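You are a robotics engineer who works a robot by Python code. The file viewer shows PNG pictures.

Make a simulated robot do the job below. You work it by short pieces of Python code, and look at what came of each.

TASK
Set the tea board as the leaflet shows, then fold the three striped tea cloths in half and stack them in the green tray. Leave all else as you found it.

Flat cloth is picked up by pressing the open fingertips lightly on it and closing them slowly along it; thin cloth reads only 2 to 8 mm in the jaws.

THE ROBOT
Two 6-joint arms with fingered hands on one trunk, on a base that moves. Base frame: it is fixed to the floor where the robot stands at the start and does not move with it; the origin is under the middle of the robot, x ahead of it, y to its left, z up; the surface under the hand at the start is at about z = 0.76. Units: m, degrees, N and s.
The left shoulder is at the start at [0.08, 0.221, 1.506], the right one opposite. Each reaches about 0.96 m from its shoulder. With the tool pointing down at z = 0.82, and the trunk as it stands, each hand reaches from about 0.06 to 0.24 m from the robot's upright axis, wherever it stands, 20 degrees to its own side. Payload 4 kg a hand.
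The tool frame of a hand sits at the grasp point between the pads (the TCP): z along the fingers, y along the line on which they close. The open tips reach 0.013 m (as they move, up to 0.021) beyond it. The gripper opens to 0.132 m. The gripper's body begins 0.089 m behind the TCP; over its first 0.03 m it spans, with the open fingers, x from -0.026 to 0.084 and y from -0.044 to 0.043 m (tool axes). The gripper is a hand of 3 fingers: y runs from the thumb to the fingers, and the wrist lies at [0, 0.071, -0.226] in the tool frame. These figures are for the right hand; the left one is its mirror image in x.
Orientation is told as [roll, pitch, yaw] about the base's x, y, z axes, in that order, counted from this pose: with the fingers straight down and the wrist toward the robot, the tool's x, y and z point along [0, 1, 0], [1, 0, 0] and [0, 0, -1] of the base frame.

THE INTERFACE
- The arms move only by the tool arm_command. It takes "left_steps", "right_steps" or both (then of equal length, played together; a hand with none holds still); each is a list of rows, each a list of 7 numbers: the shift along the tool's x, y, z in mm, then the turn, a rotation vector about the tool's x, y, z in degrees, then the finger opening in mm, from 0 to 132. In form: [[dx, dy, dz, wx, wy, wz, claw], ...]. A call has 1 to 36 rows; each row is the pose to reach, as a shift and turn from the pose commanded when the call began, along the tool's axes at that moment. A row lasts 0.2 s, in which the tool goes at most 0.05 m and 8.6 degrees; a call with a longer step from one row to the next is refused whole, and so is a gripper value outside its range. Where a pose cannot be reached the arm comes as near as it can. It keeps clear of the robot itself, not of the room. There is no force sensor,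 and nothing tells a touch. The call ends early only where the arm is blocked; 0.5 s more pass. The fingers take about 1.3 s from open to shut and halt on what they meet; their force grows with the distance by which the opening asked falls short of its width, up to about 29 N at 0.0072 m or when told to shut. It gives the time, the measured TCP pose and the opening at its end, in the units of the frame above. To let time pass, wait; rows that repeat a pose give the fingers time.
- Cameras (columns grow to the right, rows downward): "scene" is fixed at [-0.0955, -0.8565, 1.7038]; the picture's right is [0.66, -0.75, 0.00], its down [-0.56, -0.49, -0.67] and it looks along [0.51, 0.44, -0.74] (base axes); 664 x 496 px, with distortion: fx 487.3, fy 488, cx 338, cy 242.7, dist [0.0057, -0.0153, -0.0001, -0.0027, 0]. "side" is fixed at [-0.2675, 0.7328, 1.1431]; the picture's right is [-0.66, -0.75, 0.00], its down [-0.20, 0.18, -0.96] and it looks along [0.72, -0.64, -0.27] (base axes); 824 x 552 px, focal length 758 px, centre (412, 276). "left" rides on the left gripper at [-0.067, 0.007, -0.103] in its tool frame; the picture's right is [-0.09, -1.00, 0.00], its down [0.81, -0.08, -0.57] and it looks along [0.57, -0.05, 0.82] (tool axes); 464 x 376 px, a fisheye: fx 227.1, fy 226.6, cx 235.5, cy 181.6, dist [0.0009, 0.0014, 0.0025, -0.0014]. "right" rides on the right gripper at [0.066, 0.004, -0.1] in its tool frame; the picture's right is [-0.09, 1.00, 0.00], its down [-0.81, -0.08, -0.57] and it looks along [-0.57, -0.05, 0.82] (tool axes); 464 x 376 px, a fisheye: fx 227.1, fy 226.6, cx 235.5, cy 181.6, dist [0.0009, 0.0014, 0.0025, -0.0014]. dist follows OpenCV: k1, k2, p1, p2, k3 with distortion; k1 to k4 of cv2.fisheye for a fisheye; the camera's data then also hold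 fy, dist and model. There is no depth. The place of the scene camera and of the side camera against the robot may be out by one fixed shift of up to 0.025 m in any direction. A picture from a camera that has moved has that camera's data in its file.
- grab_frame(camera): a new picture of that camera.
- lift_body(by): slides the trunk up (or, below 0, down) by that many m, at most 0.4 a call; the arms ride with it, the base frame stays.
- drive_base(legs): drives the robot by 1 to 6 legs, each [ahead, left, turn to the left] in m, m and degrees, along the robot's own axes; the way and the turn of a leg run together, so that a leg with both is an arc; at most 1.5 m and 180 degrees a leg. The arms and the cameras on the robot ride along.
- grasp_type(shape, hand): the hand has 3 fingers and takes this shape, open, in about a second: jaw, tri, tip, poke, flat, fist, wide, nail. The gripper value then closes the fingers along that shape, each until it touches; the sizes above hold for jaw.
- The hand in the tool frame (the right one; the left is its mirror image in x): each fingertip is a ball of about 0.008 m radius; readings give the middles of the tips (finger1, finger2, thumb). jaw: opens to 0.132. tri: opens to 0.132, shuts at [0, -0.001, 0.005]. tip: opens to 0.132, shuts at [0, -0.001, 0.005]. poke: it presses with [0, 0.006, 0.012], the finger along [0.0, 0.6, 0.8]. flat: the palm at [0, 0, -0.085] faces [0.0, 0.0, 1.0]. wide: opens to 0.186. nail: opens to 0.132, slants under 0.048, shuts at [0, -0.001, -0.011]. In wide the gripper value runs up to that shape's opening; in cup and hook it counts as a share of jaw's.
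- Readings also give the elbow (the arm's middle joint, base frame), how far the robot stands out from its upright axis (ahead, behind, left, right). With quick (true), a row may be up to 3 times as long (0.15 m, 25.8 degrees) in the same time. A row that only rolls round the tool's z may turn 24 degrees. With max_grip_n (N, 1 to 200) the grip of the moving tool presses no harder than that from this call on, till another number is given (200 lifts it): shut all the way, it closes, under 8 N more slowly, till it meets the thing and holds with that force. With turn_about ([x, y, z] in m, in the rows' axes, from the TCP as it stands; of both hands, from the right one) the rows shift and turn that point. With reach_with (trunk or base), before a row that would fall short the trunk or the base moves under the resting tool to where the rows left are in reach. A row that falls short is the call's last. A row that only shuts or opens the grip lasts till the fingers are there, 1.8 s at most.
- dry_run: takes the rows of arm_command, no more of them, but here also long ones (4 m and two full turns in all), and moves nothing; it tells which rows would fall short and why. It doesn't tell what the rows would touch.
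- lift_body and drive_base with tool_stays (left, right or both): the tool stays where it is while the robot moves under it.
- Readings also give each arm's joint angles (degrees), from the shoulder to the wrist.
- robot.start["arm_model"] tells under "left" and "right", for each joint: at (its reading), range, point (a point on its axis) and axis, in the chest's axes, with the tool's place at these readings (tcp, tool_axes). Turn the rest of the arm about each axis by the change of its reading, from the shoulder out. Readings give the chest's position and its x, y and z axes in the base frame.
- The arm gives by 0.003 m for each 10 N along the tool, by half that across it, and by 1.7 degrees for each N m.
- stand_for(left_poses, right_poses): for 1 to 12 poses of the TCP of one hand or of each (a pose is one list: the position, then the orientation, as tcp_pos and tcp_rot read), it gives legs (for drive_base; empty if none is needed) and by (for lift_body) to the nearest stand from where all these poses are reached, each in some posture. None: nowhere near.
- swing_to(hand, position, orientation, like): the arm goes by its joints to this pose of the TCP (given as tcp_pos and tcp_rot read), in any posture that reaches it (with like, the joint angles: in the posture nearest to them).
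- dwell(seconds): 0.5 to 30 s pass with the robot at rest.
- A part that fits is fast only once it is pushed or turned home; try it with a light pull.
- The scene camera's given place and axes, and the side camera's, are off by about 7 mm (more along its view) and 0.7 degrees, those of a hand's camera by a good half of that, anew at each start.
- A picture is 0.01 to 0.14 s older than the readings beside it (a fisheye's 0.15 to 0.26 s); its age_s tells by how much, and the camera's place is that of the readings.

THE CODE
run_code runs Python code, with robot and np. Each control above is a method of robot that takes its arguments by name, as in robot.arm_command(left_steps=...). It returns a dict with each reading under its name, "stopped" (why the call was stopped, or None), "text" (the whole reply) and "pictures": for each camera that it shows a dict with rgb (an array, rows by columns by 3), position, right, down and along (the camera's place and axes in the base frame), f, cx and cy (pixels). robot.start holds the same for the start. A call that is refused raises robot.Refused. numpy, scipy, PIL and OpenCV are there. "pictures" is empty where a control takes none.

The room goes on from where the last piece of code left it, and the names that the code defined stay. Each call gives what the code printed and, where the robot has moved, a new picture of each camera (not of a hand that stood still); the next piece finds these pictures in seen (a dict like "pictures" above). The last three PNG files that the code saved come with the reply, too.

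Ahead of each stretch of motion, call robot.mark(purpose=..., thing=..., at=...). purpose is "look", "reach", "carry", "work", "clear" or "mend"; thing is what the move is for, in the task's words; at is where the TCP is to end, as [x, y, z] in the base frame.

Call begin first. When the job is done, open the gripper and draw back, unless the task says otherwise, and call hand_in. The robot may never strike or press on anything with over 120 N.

Request:
begin()

```text
The code runs in /workdir/runs/start0.
t: 0.0
left_tcp_pos: [0.46, 0.5007, 0.8645]
left_tcp_rot: [-0.1, 0.1, 0.0]
left_gripper_width: 0.132
left_shape: jaw
left_fingertips: [[-0.0116, 0.0739, 0.0051], [0.0121, 0.0744, 0.0045], [0.0004, -0.0744, 0.0038]]
left_joint angles: [31.9, 25.4, 0.0, 55.6, -21.9, -114.7, -35.1]
left_elbow: [0.246, 0.324, 1.183]
right_tcp_pos: [0.5659, 0.0421, 0.93]
right_tcp_rot: [-0.1, 0.1, 0.0]
right_gripper_width: 0.132
right_shape: jaw
right_fingertips: [[0.012, 0.0739, 0.0052], [-0.0119, 0.0738, 0.0042], [0.0, -0.0743, 0.004]]
right_joint angles: [-25.3, 42.7, 0.0, 37.0, 17.7, -115.7, 27.8]
right_elbow: [0.335, -0.1, 1.256]
trunk travel left (down, up): [-0.758, 0.082]
robot x, y, heading: [-0.0051, 0.0012, 0.4]
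stands out: [0.7, 0.29, 0.56, 0.31]
chest position: [0.0045, 0.0022, 1.5054]
chest axes: [[1.0, 0.0, -0.003], [0.0, 1.0, -0.0015], [0.003, 0.0015, 1.0]]
at 0 s; pictures: scene, right, left, side
```

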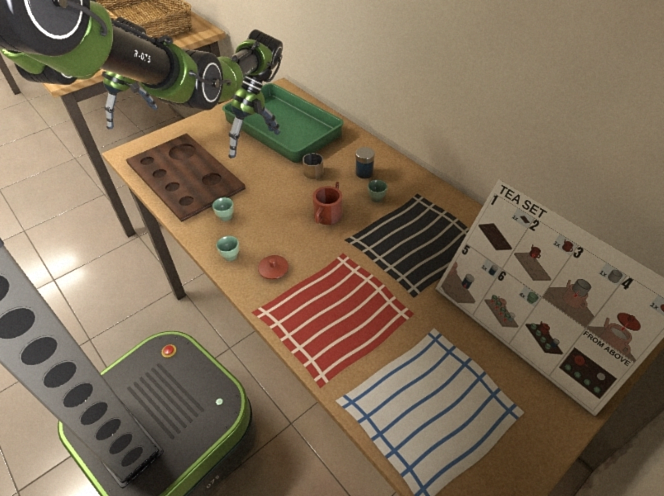

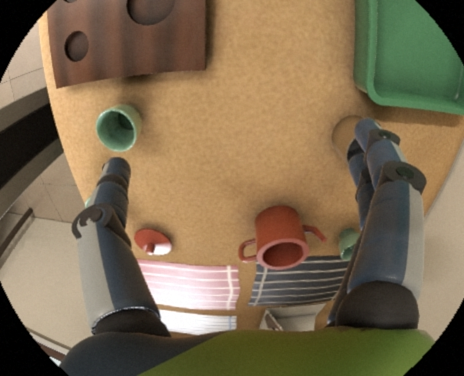

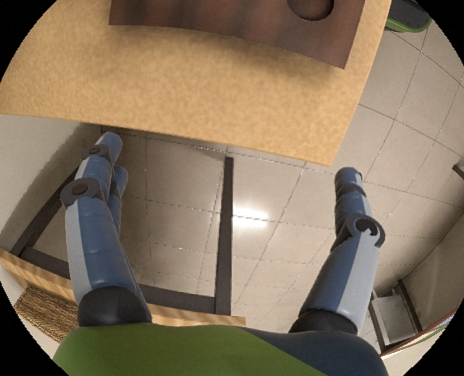

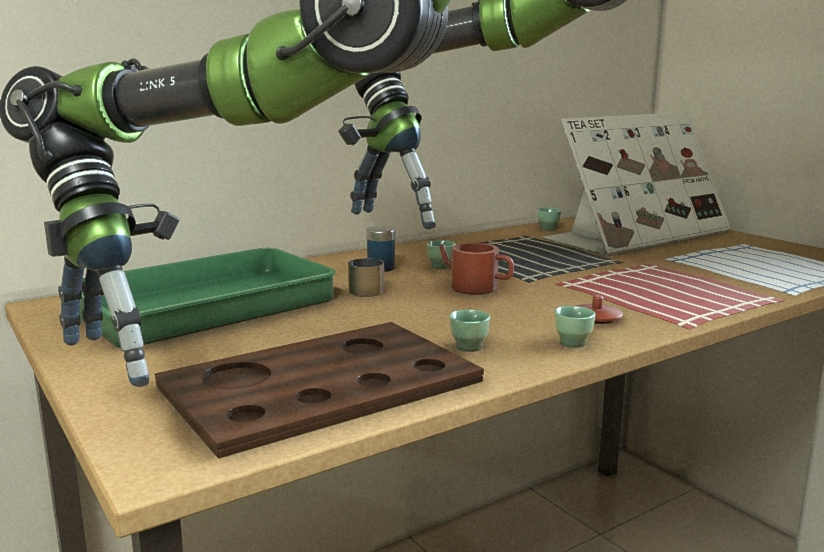

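```python
from PIL import Image
import cv2, json
S=robot.start
print(S.keys())
for k,v in S.items():
    if k not in('pictures','text'): print(k,v)
for c,p in S['pictures'].items():
    print(c,{k:v for k,v in p.items() if k!='rgb'})
def crop(img,box,scale,name):
    im=Image.fromarray(img).crop(box); im=im.resize((int(im.width*scale),int(im.height*scale)),Image.LANCZOS); im.save(name); return im
crop(S['pictures']['scene']['rgb'],(430,170,664,420),4.5,'a.png')
crop(S['pictures']['side']['rgb'],(530,100,760,270),5,'b.png')
```

```text
dict_keys(['stopped', 'text', 't', 'left_tcp_pos', 'left_tcp_rot', 'left_gripper_width', 'left_shape', 'left_fingertips', 'left_joint angles', 'left_elbow', 'right_tcp_pos', 'right_tcp_rot', 'right_gripper_width', 'right_shape', 'right_fingertips', 'right_joint angles', 'right_elbow', 'trunk travel left (down, up)', 'robot x, y, heading', 'stands out', 'chest position', 'chest axes', 'pictures', 'arm_model'])
stopped None
t 0.0
left_tcp_pos [0.46, 0.5007, 0.8645]
left_tcp_rot [-0.1, 0.1, 0.0]
left_gripper_width 0.132
left_shape jaw
left_fingertips [[-0.0116, 0.0739, 0.0051], [0.0121, 0.0744, 0.0045], [0.0004, -0.0744, 0.0038]]
left_joint angles [31.9, 25.4, 0.0, 55.6, -21.9, -114.7, -35.1]
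left_elbow [0.246, 0.324, 1.183]
right_tcp_pos [0.5659, 0.0421, 0.93]
right_tcp_rot [-0.1, 0.1, 0.0]
right_gripper_width 0.132
right_shape jaw
right_fingertips [[0.012, 0.0739, 0.0052], [-0.0119, 0.0738, 0.0042], [0.0, -0.0743, 0.004]]
right_joint angles [-25.3, 42.7, 0.0, 37.0, 17.7, -115.7, 27.8]
right_elbow [0.335, -0.1, 1.256]
trunk travel left (down, up) [-0.758, 0.082]
robot x, y, heading [-0.0051, 0.0012, 0.4]
stands out [0.7, 0.29, 0.56, 0.31]
chest position [0.0045, 0.0022, 1.5054]
chest axes [[1.0, 0.0, -0.003], [0.0, 1.0, -0.0015], [0.003, 0.0015, 1.0]]
arm_model {'left': {'at': [31.89, 25.43, 0.0, 55.62, -21.92, -114.73, -35.09], 'range': [[-107.0, 107.0], [-66.0, 124.0], [0.0, 0.0], [2.0, 147.0], [-164.0, 164.0], [-115.0, 115.0], [-172.0, 172.0]], 'point': [[0.0751, 0.2185, 0.1043], [0.0755, 0.2186, 0.0007], [0.1168, 0.2443, -0.1007], [0.2423, 0.3223, -0.321], [0.3292, 0.3763, -0.3752], [0.5244, 0.4977, -0.4106], [0.4797, 0.4978, -0.4644]], 'axis': [[-0.003, -0.0015, 1.0], [0.5282, -0.8491, 0.0003], [0.0, 0.0, 0.0], [0.5282, -0.8491, 0.0003], [-0.8392, -0.522, 0.1523], [0.4418, -0.8178, -0.3687], [0.639, -0.0016, 0.7692]], 'slides': [False, False, False, False, False, False, False], 'tcp': [0.4548, 0.4981, -0.6365], 'tool_axes': [[0.0005, 1.0, 0.0017], [1.0, -0.0005, 0.0049], [0.0049, 0.0017, -1.0]]}, 'right': {'at': [-25.29, 42.72, 0.0, 37.04, 17.72, -115.73, 27.83], 'range': [[-107.0, 107.0], [-66.0, 124.0], [0.0, 0.0], [2.0, 147.0], [-164.0, 164.0], [-115.0, 115.0], [-172.0, 172.0]], 'point': [[0.0751, -0.2232, 0.1037], [0.0755, -0.223, 0.0], [0.1447, -0.1903, -0.0824], [0.3314, -0.1021, -0.2488], [0.4229, -0.0589, -0.3052], [0.6299, 0.039, -0.3458], [0.5852, 0.0391, -0.3997]], 'axis': [[0.003, 0.0015, -1.0], [0.4273, -0.9041, 0.0], [0.0, 0.0, 0.0], [0.4273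, -0.9041, 0.0], [0.8903, 0.4207, -0.1745], [0.3589, -0.8839, -0.2998], [-0.6391, 0.0014, -0.7692]], 'slides': [False, False, False, False, False, False, False], 'tcp': [0.5603, 0.0394, -0.5718], 'tool_axes': [[0.0002, 1.0, 0.0016], [1.0, -0.0002, 0.0049], [0.0049, 0.0016, -1.0]]}}
scene {'position': array([-0.0955, -0.8565,  1.7038]), 'right': array([ 0.6566, -0.7542,  0.    ]), 'down': array([-0.5601, -0.4877, -0.6696]), 'along': array([ 0.505 ,  0.4397, -0.7427]), 'f': 487.3, 'cx': 338.0, 'cy': 242.7, 'fy': 488.0, 'dist': array([ 0.0057, -0.0153, -0.0001, -0.0027,  0.    ]), 'model': 'radial', 'age_s': 0.109}
right {'position': array([0.5689, 0.1076, 1.0296]), 'right': array([ 0.9956, -0.0935, -0.0031]), 'down': array([-0.0746, -0.8138,  0.5763]), 'along': array([-0.0564, -0.5736, -0.8172]), 'f': 227.1, 'cx': 235.5, 'cy': 181.6, 'fy': 226.6, 'dist': array([ 0.0009,  0.0014,  0.0025, -0.0014]), 'model': 'fisheye', 'age_s': 0.234}
left {'position': array([0.4669, 0.4351, 0.9668]), 'right': array([-0.9958, -0.0914,  0.0034]), 'down': array([-0.073 ,  0.8158,  0.5739]), 'along': array([-0.0553,  0.5712, -0.819 ]), 'f': 227.1, 'cx': 235.5, 'cy': 181.6, 'fy': 226.6, 'dist': array([ 0.0009,  0.0014,  0.0025, -0.0014]), 'model': 'fisheye', 'age_s': 0.22}
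side {'position': array([-0.2675,  0.7328,  1.1431]), 'right': array([-0.6638, -0.7479,  0.    ]), 'down': array([-0.2014,  0.1788, -0.9631]), 'along': array([ 0.7203, -0.6393, -0.2693]), 'f': 758.3, 'cx': 412.0, 'cy': 276.0, 'age_s': 0.095}
at 0 s; pictures: a.png, b.png
```

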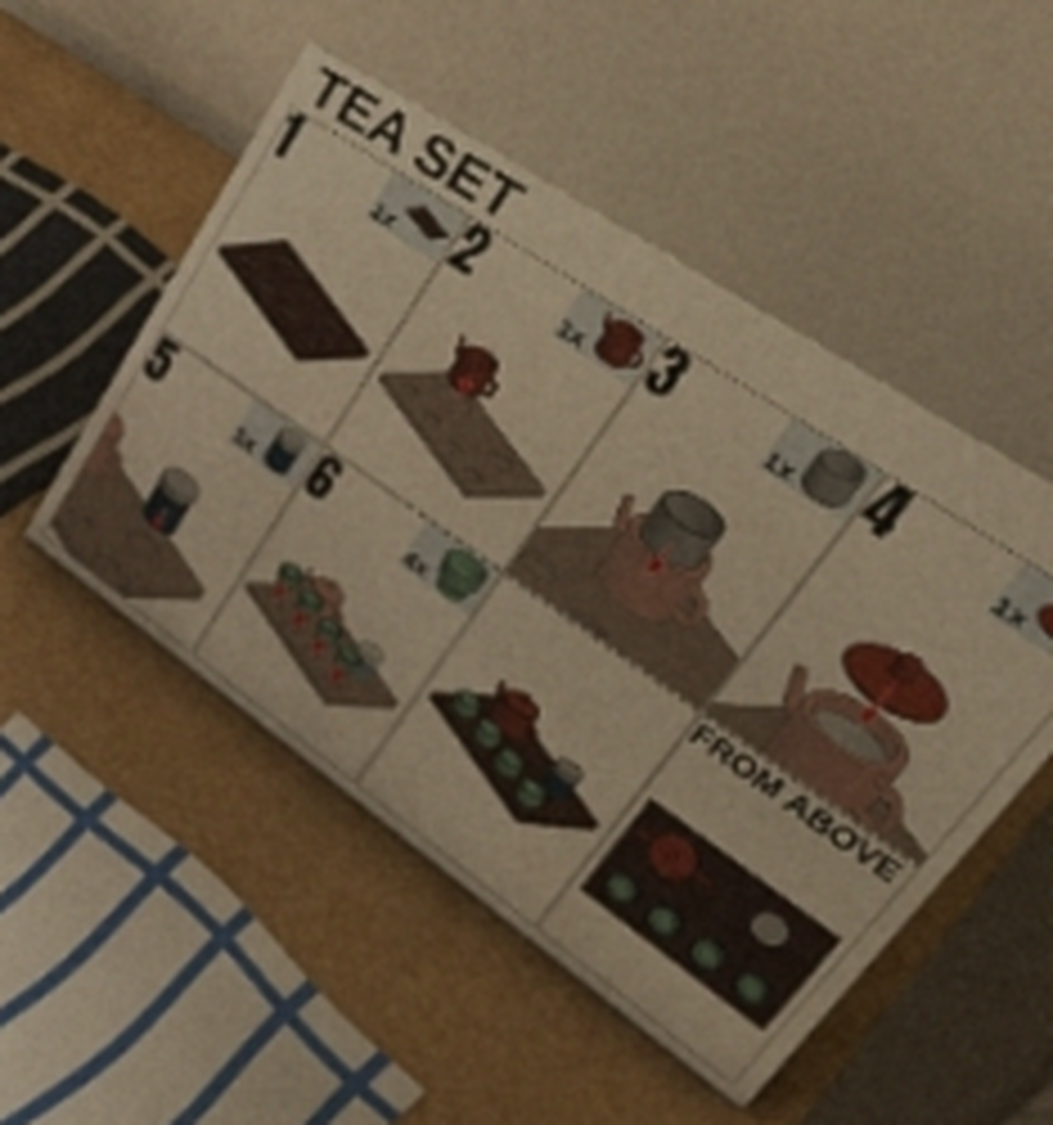

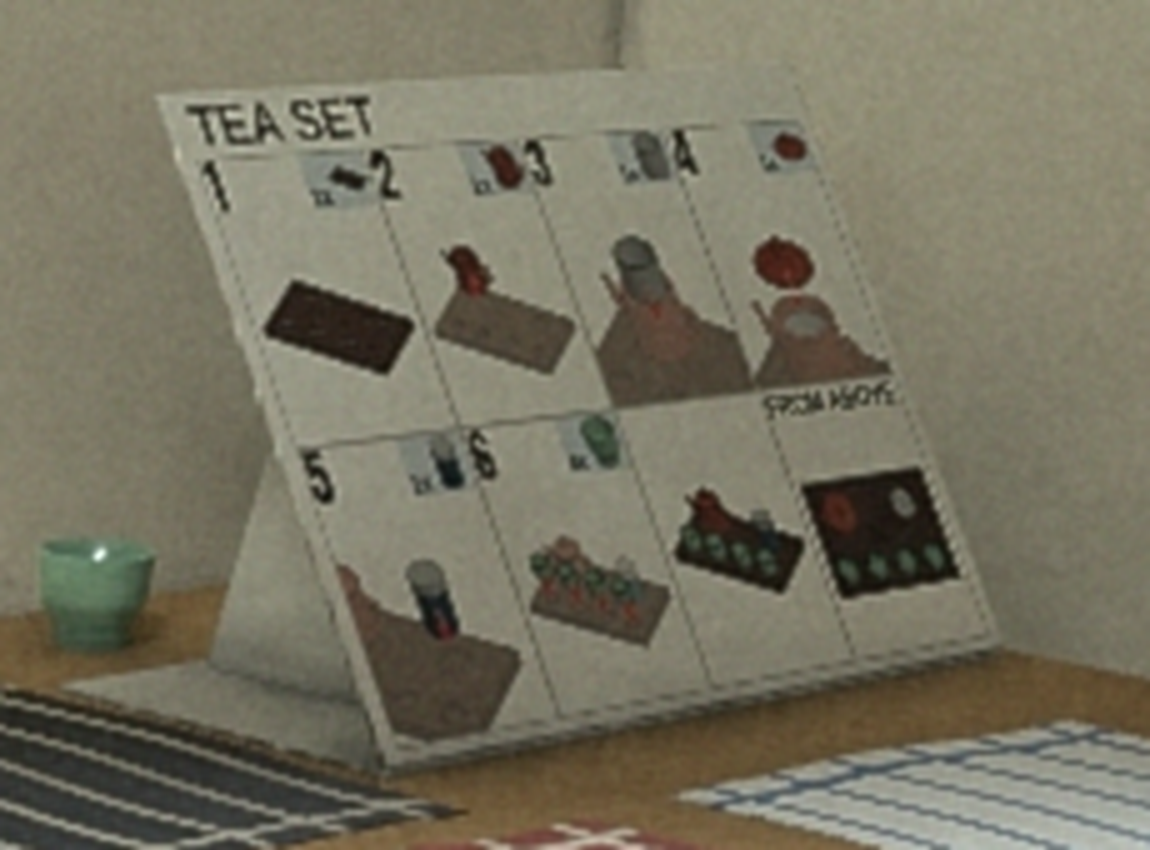

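```python
from scipy.spatial.transform import Rotation as Rot
def ray(p,u,v):
    m=p.get('model'); fy=p.get('fy',p['f'])
    K=np.array([[p['f'],0,p['cx']],[0,fy,p['cy']],[0,0,1.]])
    if m=='fisheye':
        x=(u-p['cx'])/p['f']; y=(v-p['cy'])/fy; td=np.hypot(x,y); k=p['dist']; th=td
        for _ in range(20): th=td/(1+k[0]*th**2+k[1]*th**4+k[2]*th**6+k[3]*th**8)
        s=np.sin(th)/max(td,1e-9); d=np.array([x*s,y*s,np.cos(th)])
    elif m=='radial':
        x,y=cv2.undistortPoints(np.array([[[u,v]]],float),K,np.array(p['dist']))[0,0]; d=np.array([x,y,1.])
    else: d=np.array([(u-p['cx'])/p['f'],(v-p['cy'])/fy,1.])
    w=d[0]*p['right']+d[1]*p['down']+d[2]*p['along']; return w/np.linalg.norm(w)
def hit(p,u,v,z=0.76):
    d=ray(p,u,v); return p['position']+d*(z-p['position'][2])/d[2]
def proj(p,X):
    X=np.atleast_2d(np.array(X,float))-p['position']
    c=np.stack([X@p['right'],X@p['down'],X@p['along']],1); m=p.get('model'); fy=p.get('fy',p['f'])
    if m=='fisheye':
        r=np.hypot(c[:,0],c[:,1]); th=np.arctan2(r,c[:,2]); k=p['dist']; td=th*(1+k[0]*th**2+k[1]*th**4+k[2]*th**6+k[3]*th**8)
        x=c[:,0]/np.maximum(r,1e-9)*td; y=c[:,1]/np.maximum(r,1e-9)*td
    else:
        x=c[:,0]/c[:,2]; y=c[:,1]/c[:,2]
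        if m=='radial':
            k1,k2,p1,p2,k3=p['dist']; r2=x*x+y*y; f=1+k1*r2+k2*r2**2+k3*r2**3
            x,y=x*f+2*p1*x*y+p2*(r2+2*x*x), y*f+p1*(r2+2*y*y)+2*p2*x*y
    return np.stack([p['f']*x+p['cx'],fy*y+p['cy']],1)
def tri(obs):
    A=np.zeros((3,3));b=np.zeros(3)
    for p,u,v in obs:
        d=ray(p,u,v);M=np.eye(3)-np.outer(d,d);A+=M;b+=M@p['position']
    X=np.linalg.solve(A,b)
    return X,[np.round(proj(p,X)[0]-[u,v],1) for p,u,v in obs]
from PIL import ImageDraw
def zoom(p,box,scale,name,pts=None,step=10,gain=1.0,lines=None):
    img=p['rgb'] if isinstance(p,dict) else p
    img=np.clip(img.astype(float)*gain,0,255).astype(np.uint8)
    im=Image.fromarray(img).crop(box); im=im.resize((int(im.width*scale),int(im.height*scale)),Image.BICUBIC)
    d=ImageDraw.Draw(im)
    f=lambda u,v:((u-box[0]+.5)*scale,(v-box[1]+.5)*scale)
    if step:
        for u in range(-(-box[0]//step)*step,box[2],step):
            x,_=f(u,0); d.line([x,0,x,7],fill=(255,255,0)); d.text((x-8,8),str(u),fill=(255,255,0))
        for v in range(-(-box[1]//step)*step,box[3],step):
            _,y=f(0,v); d.line([0,y,7,y],fill=(255,255,0)); d.text((9,y-5),str(v),fill=(255,255,0))
    if pts is not None:
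        for u,v in pts:
            x,y=f(u,v); d.ellipse([x-1.2,y-1.2,x+1.2,y+1.2],fill=(0,255,255))
    if lines is not None:
        for L in lines: d.line([f(u,v) for u,v in L],fill=(255,0,255))
    im.save(name); return im
P0=S['pictures']
zoom(P0['scene'],(90,70,400,300),4,'a.png',step=20,gain=1.3)
zoom(P0['side'],(320,190,680,370),4,'b.png',step=20,gain=1.3)
zoom(P0['side'],(80,230,500,480),3.4,'c.png',step=20,gain=1.3)
```

```text
at 0 s; pictures: a.png, b.png, c.png
```

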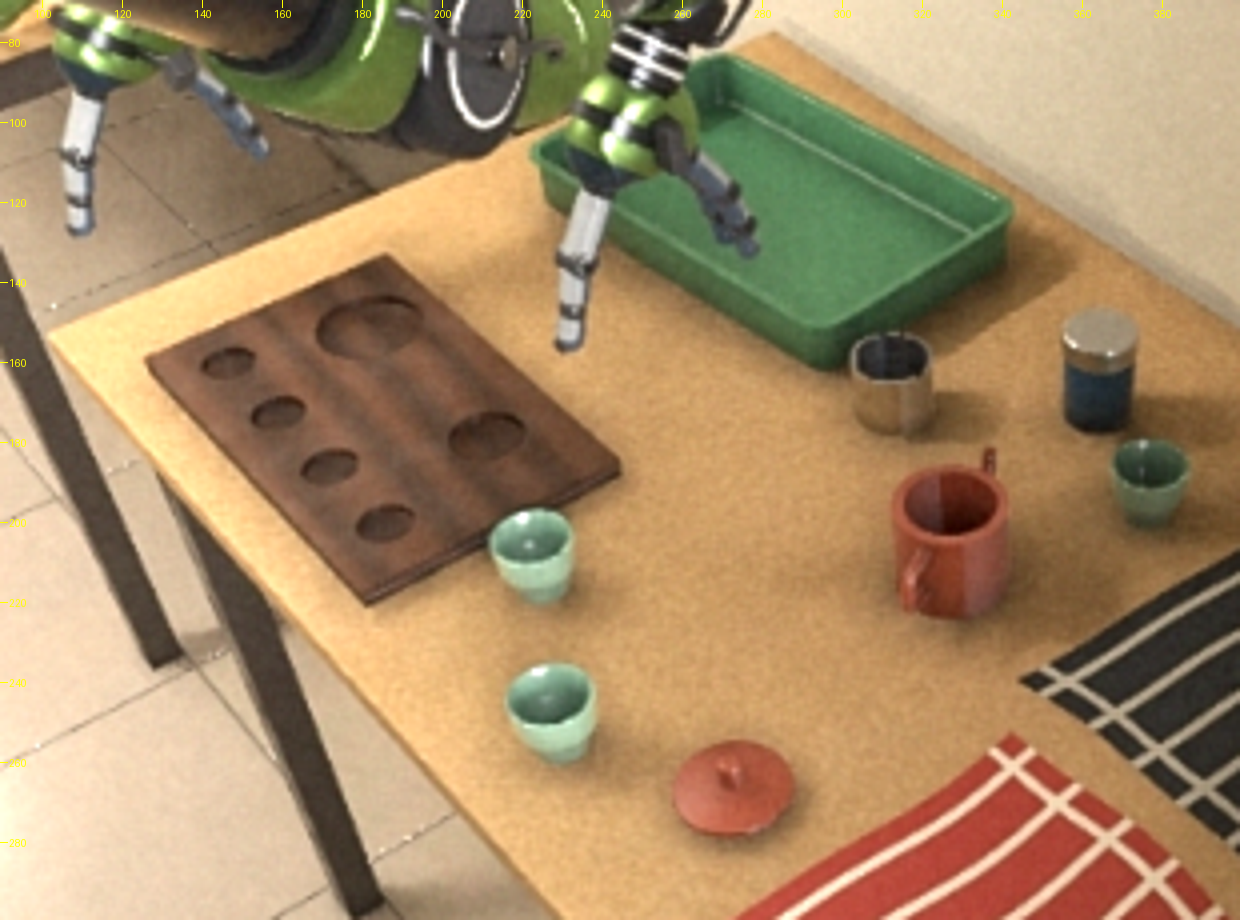

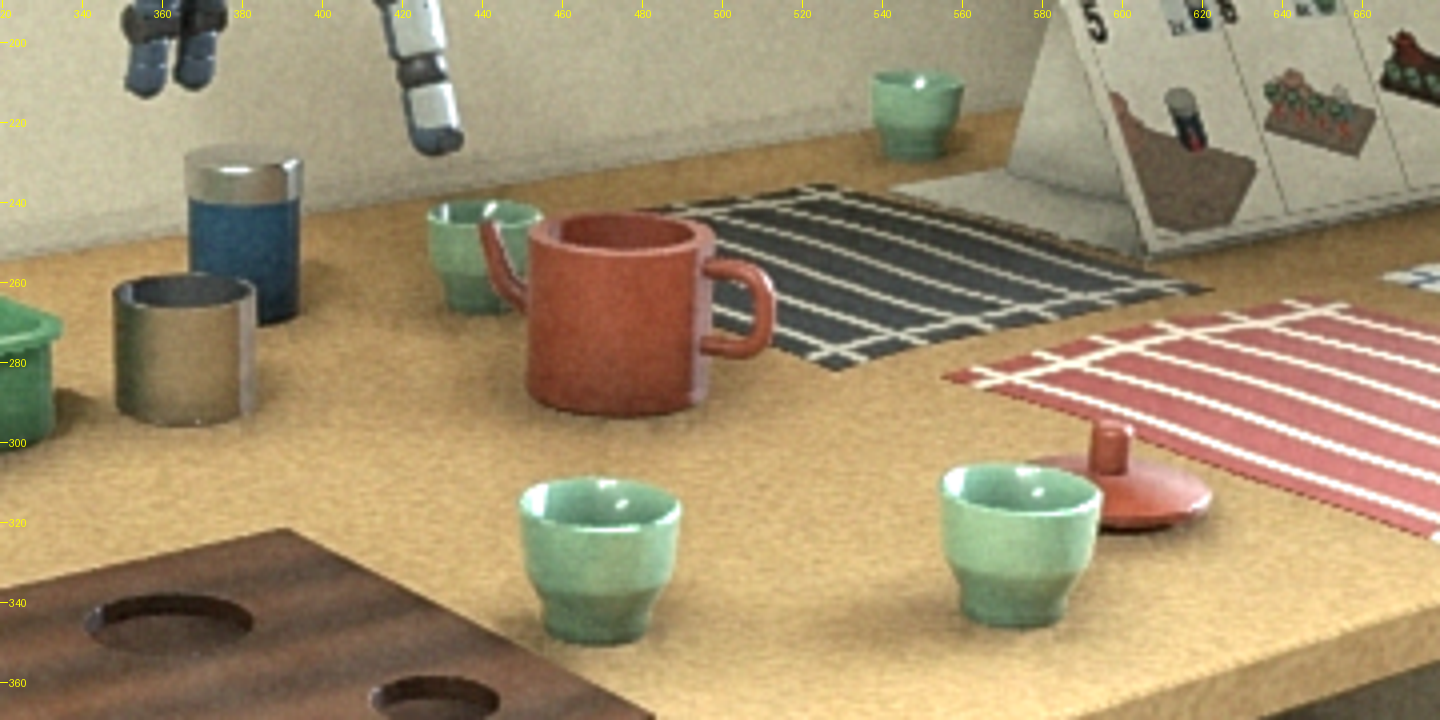

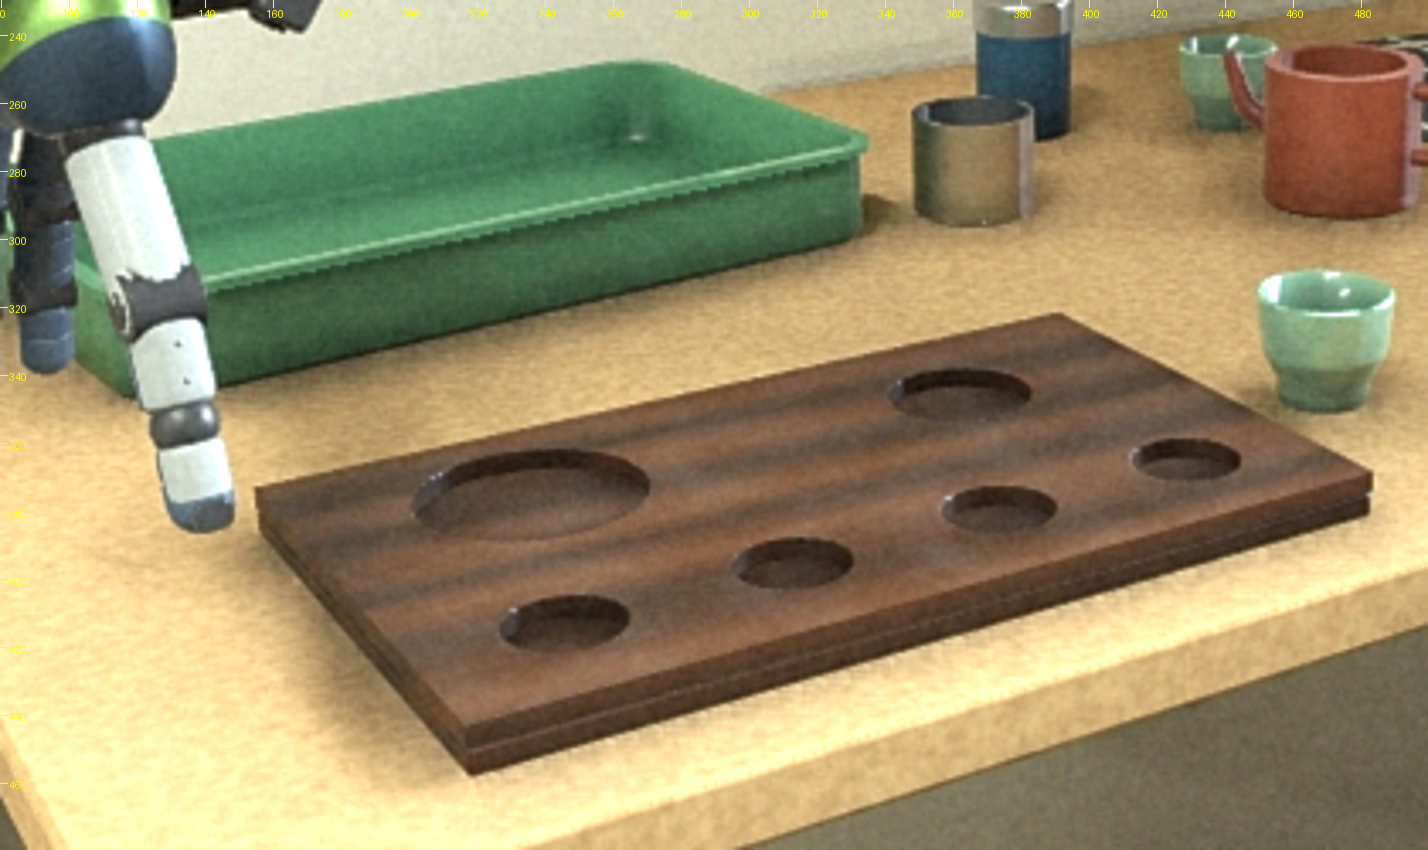

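```python
import time
def avg(cam,n=6):
    ims=[];p=None
    for i in range(n):
        r=robot.grab_frame(camera=cam); p=dict(r['pictures'][cam]); ims.append(p['rgb'].astype(float))
    p['rgb']=np.clip(np.mean(ims,0)+.5,0,255).astype(np.uint8); p['sd']=np.std(ims,0).mean(); return p
t0=time.time()
A={c:avg(c,8) for c in ['scene','side','left','right']}
print([A[c]['sd'] for c in A],time.time()-t0)
src=np.float32([[430+311/4.5,170+43/4.5],[430+1053/4.5,170+470/4.5],[430+742/4.5,170+1105/4.5],[430+25/4.5,170+535/4.5]])
# use inner grid
src=np.float32([[430+297/4.5,170+112/4.5],[430+870/4.5,170+478/4.5],[430+540/4.5,170+918/4.5],[430+42/4.5,170+538/4.5]])-0.5
dst=np.float32([[30,100],[1080,100],[1080,1000],[30,1000]])
H=cv2.getPerspectiveTransform(src,dst)
w=cv2.warpPerspective(np.clip(A['scene']['rgb']*1.7,0,255).astype(np.uint8),H,(1480,1050),flags=cv2.INTER_LANCZOS4)
Image.fromarray(w).save('a.png')
zoom(A['right'],(0,0,464,376),3,'b.png',step=20)
zoom(A['left'],(0,0,464,376),3,'c.png',step=20)
```

```text
[np.float64(1.7401420851554923), np.float64(2.259638744010387), np.float64(5.456140313626231), np.float64(4.765557886880952)] 12.92345929145813
at 0 s; pictures: a.png, b.png, c.png
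```

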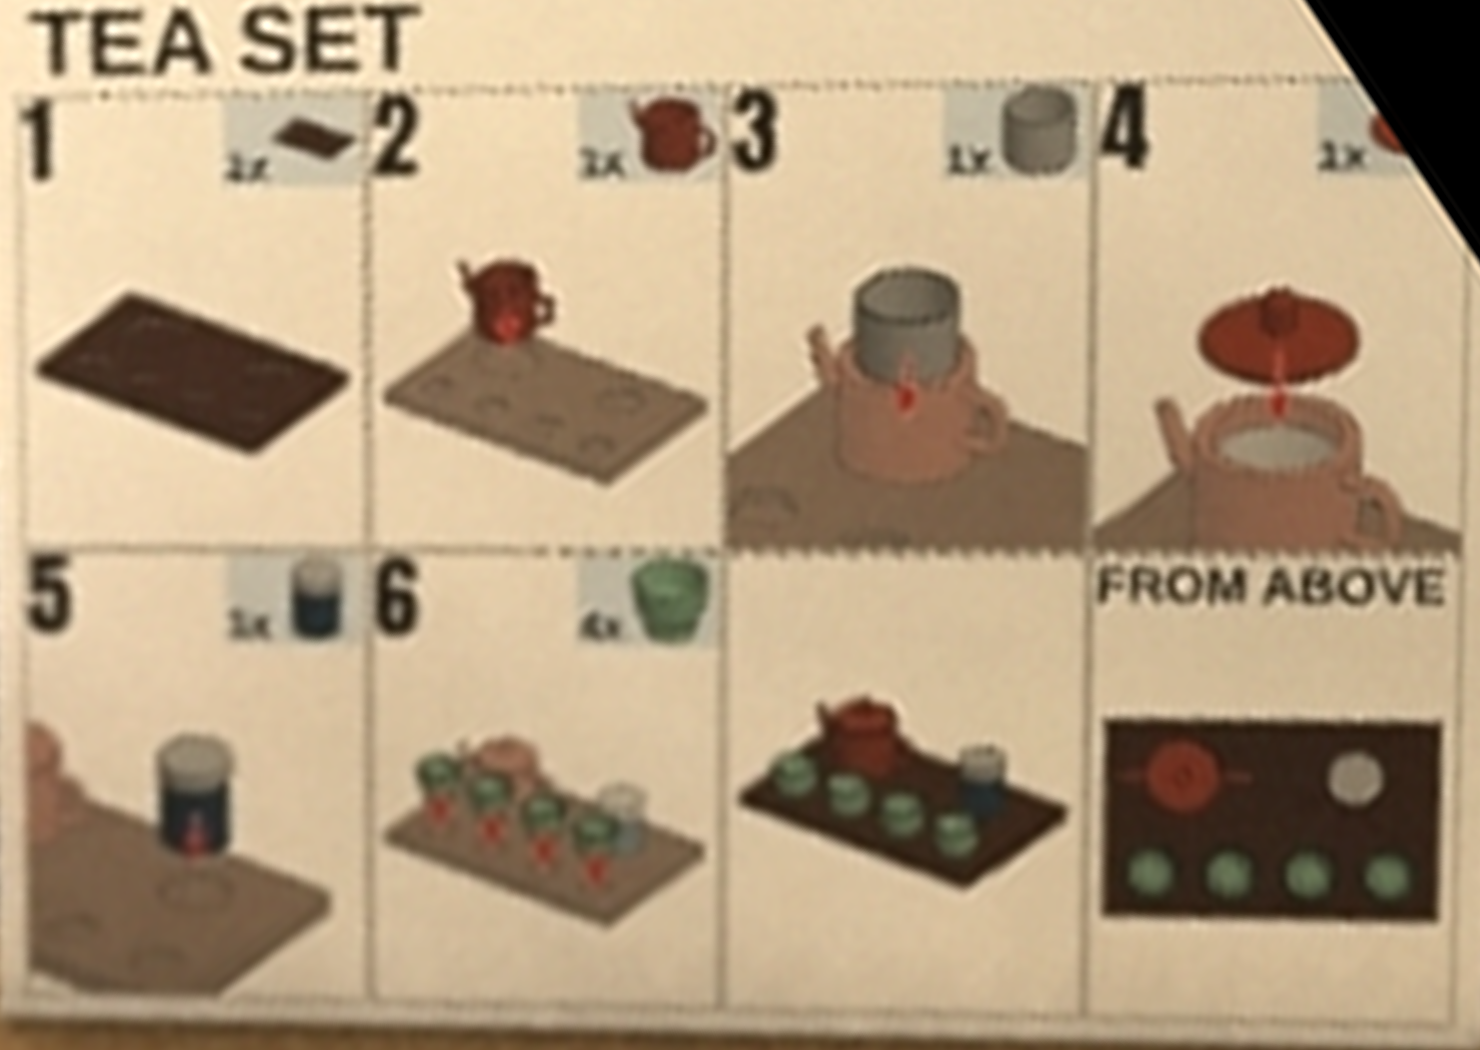

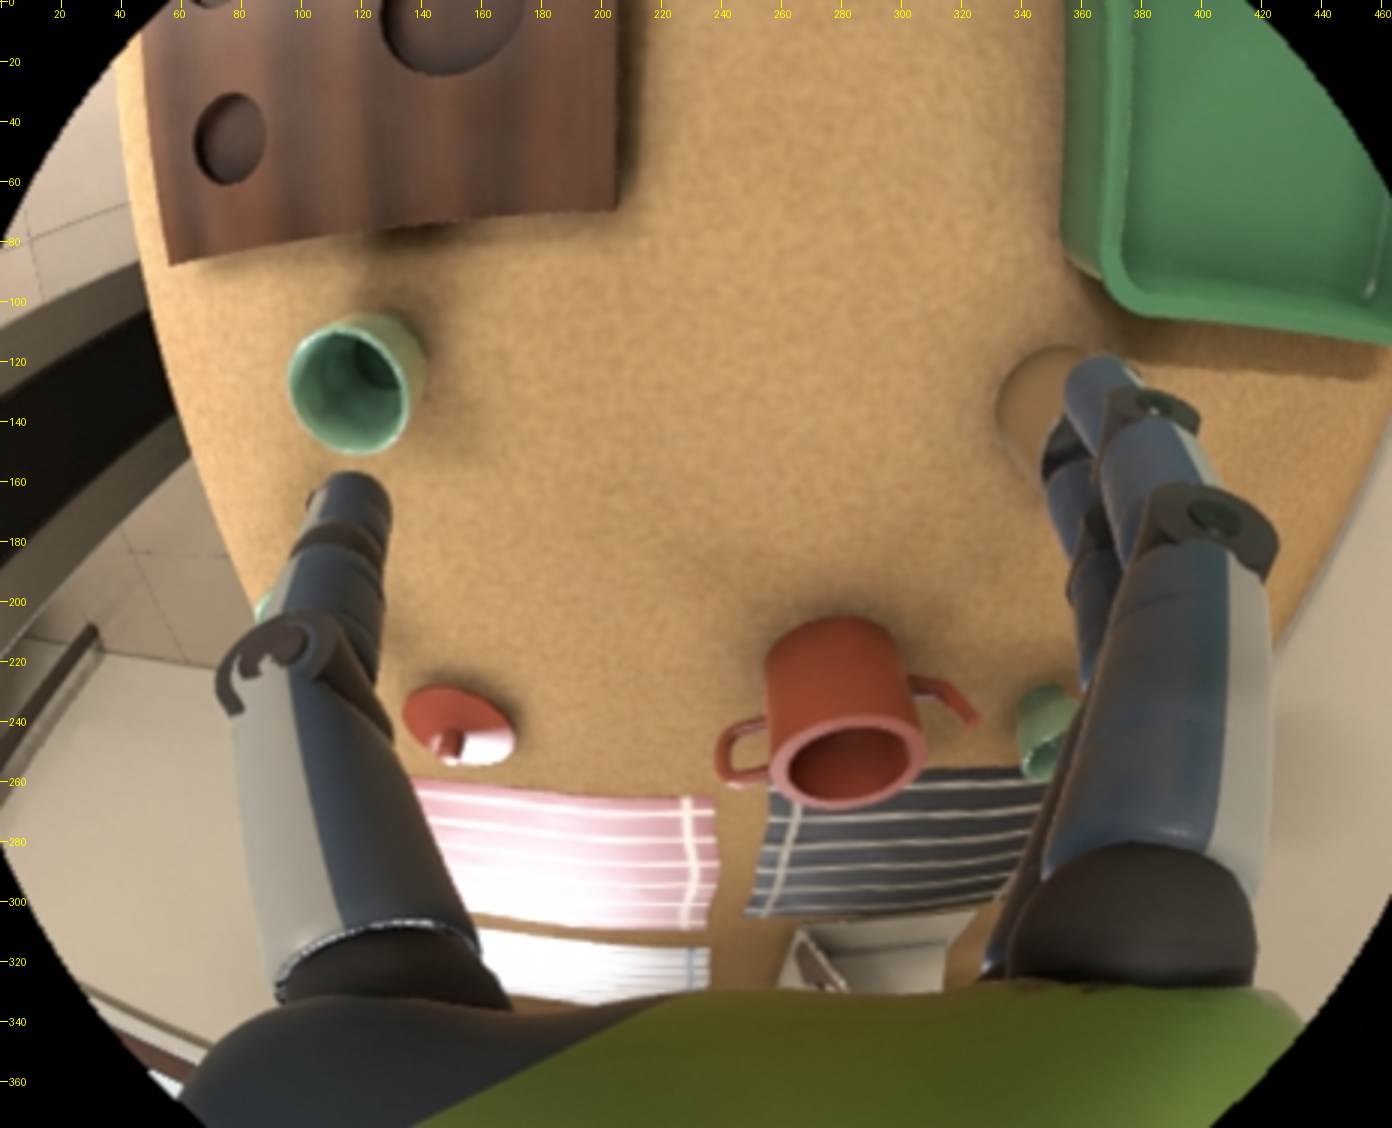

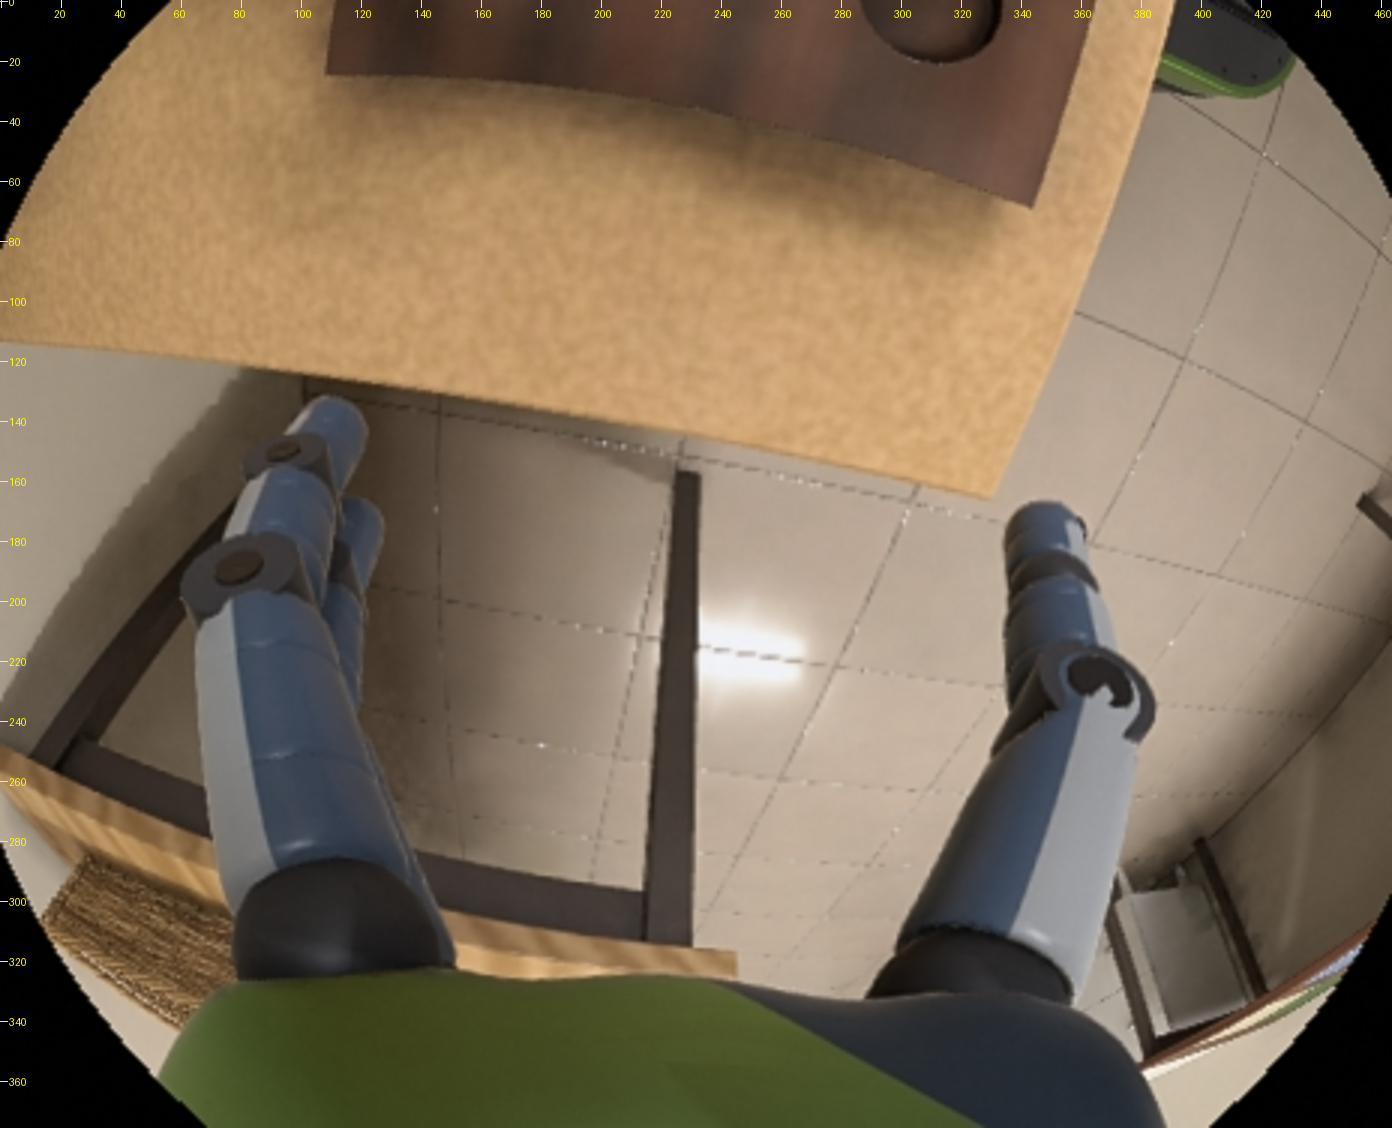

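```python
R0=np.array([[0,1,0],[1,0,0],[0,0,-1.]]).T
def rotm(rpy): return Rot.from_euler('xyz',rpy,degrees=True).as_matrix()@R0
def rpy(R): return Rot.from_matrix(R@R0.T).as_euler('xyz',degrees=True)
def tips(r,h): return np.array(r[h+'_tcp_pos'])+np.array(r[h+'_fingertips'])@rotm(r[h+'_tcp_rot']).T
T=np.vstack([tips(S,'left'),tips(S,'right')]);print(T)
def montage(ims,name,cols=2):
    W=max(i.width for i in ims);Hh=max(i.height for i in ims);rows=-(-len(ims)//cols)
    M=Image.new('RGB',(W*cols,Hh*rows))
    for k,i in enumerate(ims): M.paste(i,((k%cols)*W,(k//cols)*Hh))
    M.save(name)
ps=proj(A['scene'],T);pd=proj(A['side'],T);print(ps,pd)
montage([zoom(A['scene'],(95,85,170,140),9,'t.png',ps,gain=1.3),zoom(A['scene'],(215,110,290,165),9,'t.png',ps,gain=1.3),
 zoom(A['side'],(50,315,165,400),6,'t.png',pd,gain=1.3),zoom(A['side'],(340,175,445,240),6.5,'t.png',pd,gain=1.3)],'a.png')
pr=proj(A['right'],T[3:]);pl=proj(A['left'],T[:3]);print(pr,pl)
montage([zoom(A['right'],(85,140,155,200),8,'t.png',pr,gain=1.3),zoom(A['right'],(330,105,400,175),8,'t.png',pr,gain=1.3),
 zoom(A['left'],(75,120,145,195),8,'t.png',pl,gain=1.3),zoom(A['left'],(315,150,385,210),8,'t.png',pl,gain=1.3)],'b.png')
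import os; os.remove('t.png')
```

```text
[[0.53389102 0.48909112 0.85929128]
 [0.534392   0.51279213 0.85984904]
 [0.38559348 0.50109337 0.86082917]
 [0.63979078 0.05409091 0.92465009]
 [0.63969259 0.03019269 0.92569198]
 [0.49159313 0.04209302 0.92612969]]
[[146.41460525 101.54411115]
 [142.12164314  98.61237524]
 [101.55343337 120.11349865]
 [264.19160539 121.76915311]
 [270.12628996 124.7748192 ]
 [225.48929038 147.81592598]] [[ 84.41402264 340.03912416]
 [ 61.01867678 344.67890506]
 [127.89214796 383.96692761]
 [349.38232689 214.0178397 ]
 [361.90201928 211.3817758 ]
 [421.19554464 227.16300038]]
[[369.17673094 142.54611047]
 [362.03645547 178.09049073]
 [119.95606866 180.69550752]] [[109.74232194 142.31662877]
 [115.71701427 176.91861907]
 [354.59349488 179.93656004]]
at 0 s; pictures: a.png, b.png
```

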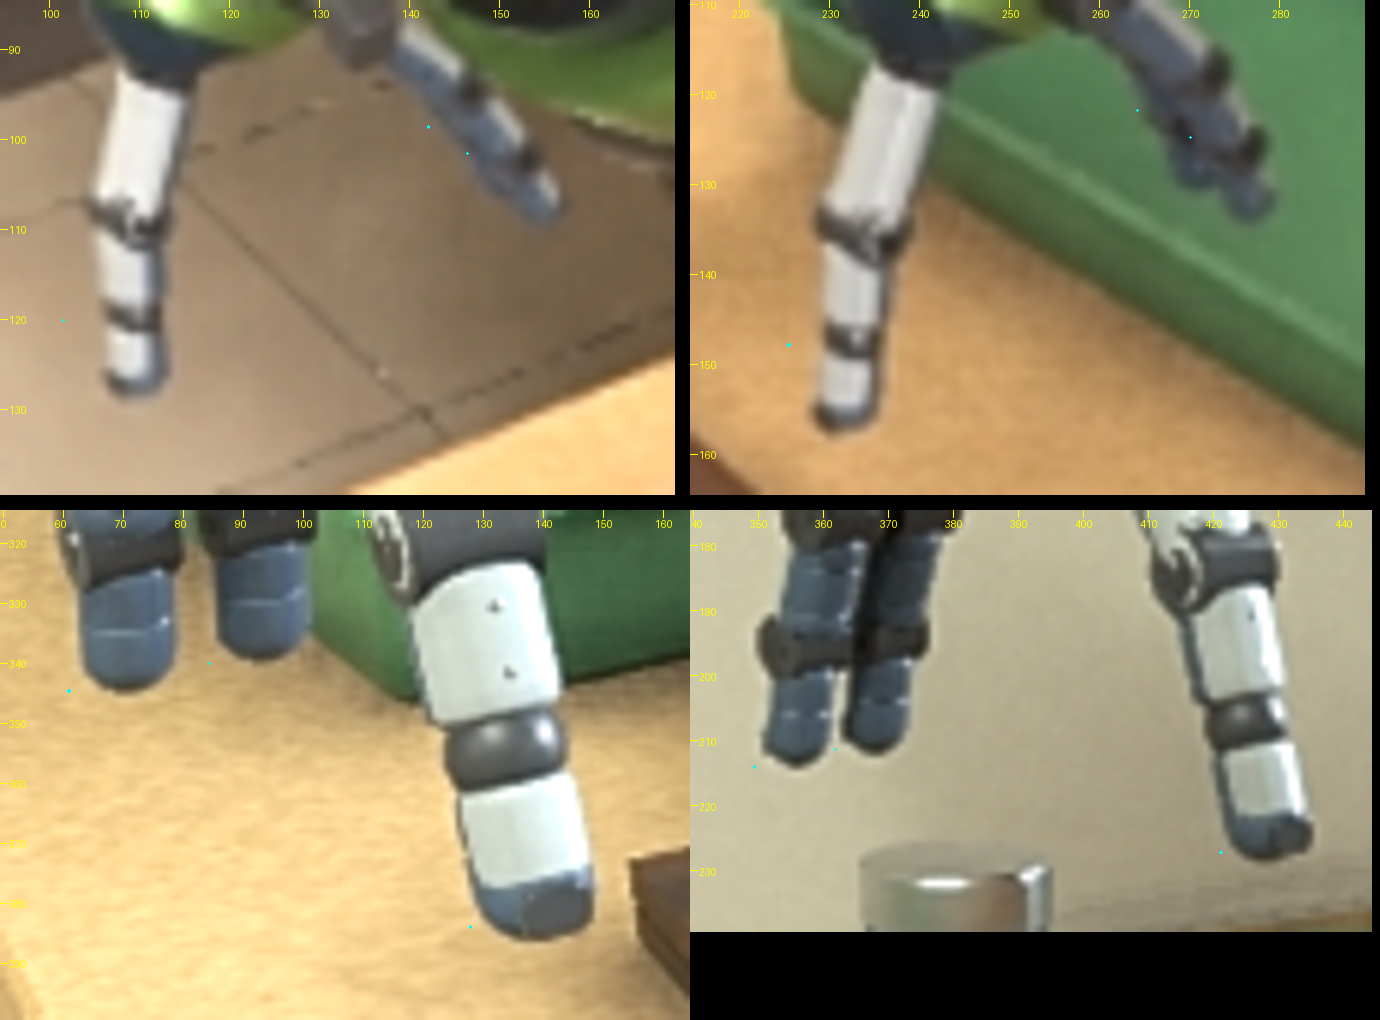

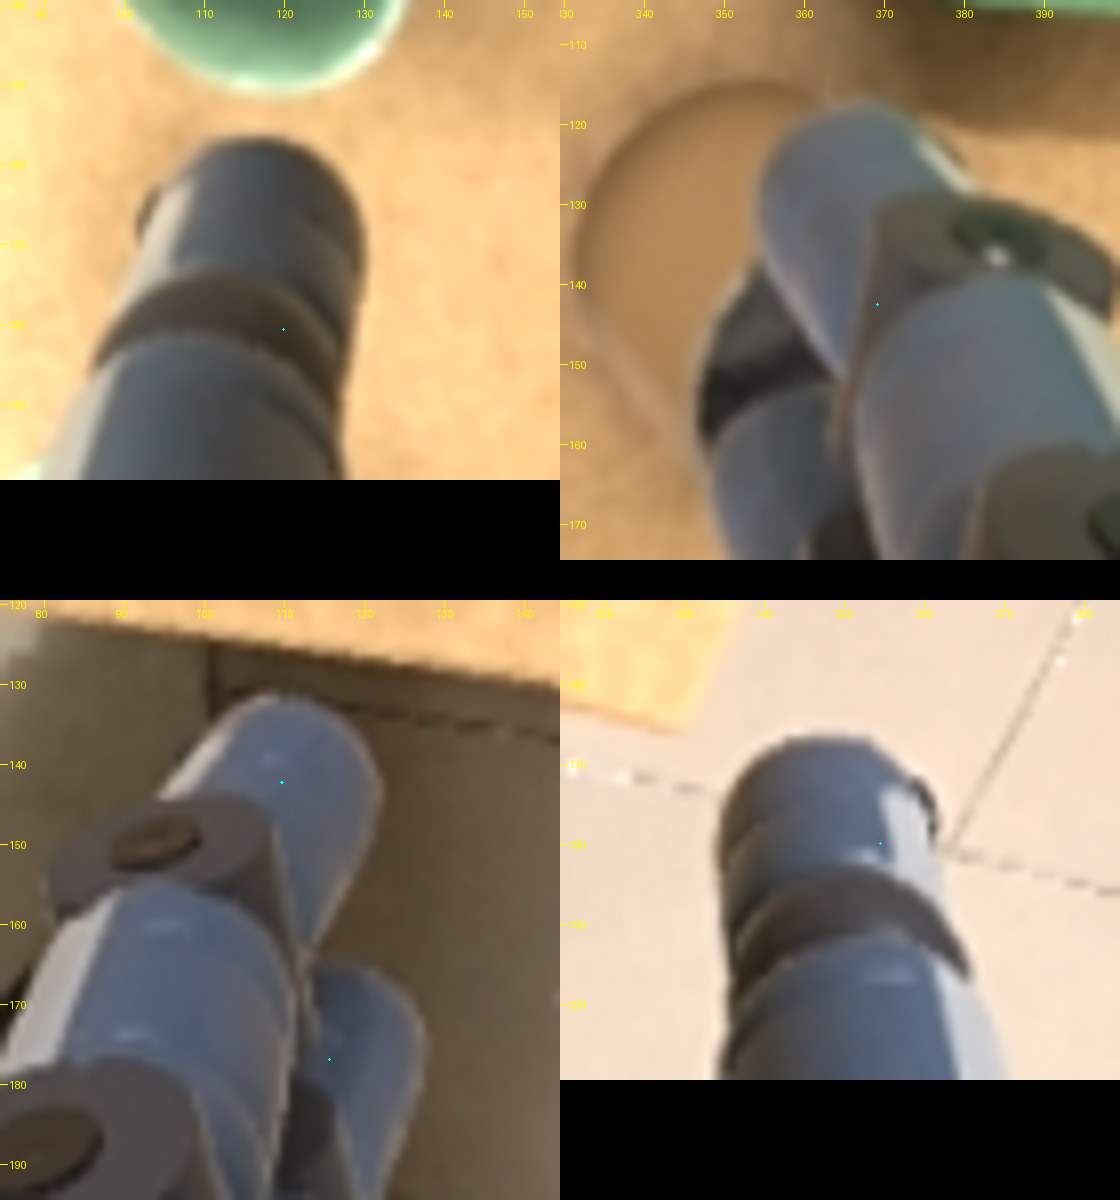

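```python
zoom(A['scene'],(95,125,255,230),9,'a.png',step=10,gain=1.4)
zoom(A['scene'],(240,180,540,496),4,'b.png',step=20,gain=1.4)
zoom(A['side'],(470,190,824,345),4.5,'c.png',step=20,gain=1.3)
```

```text
at 0 s; pictures: a.png, b.png, c.png
```

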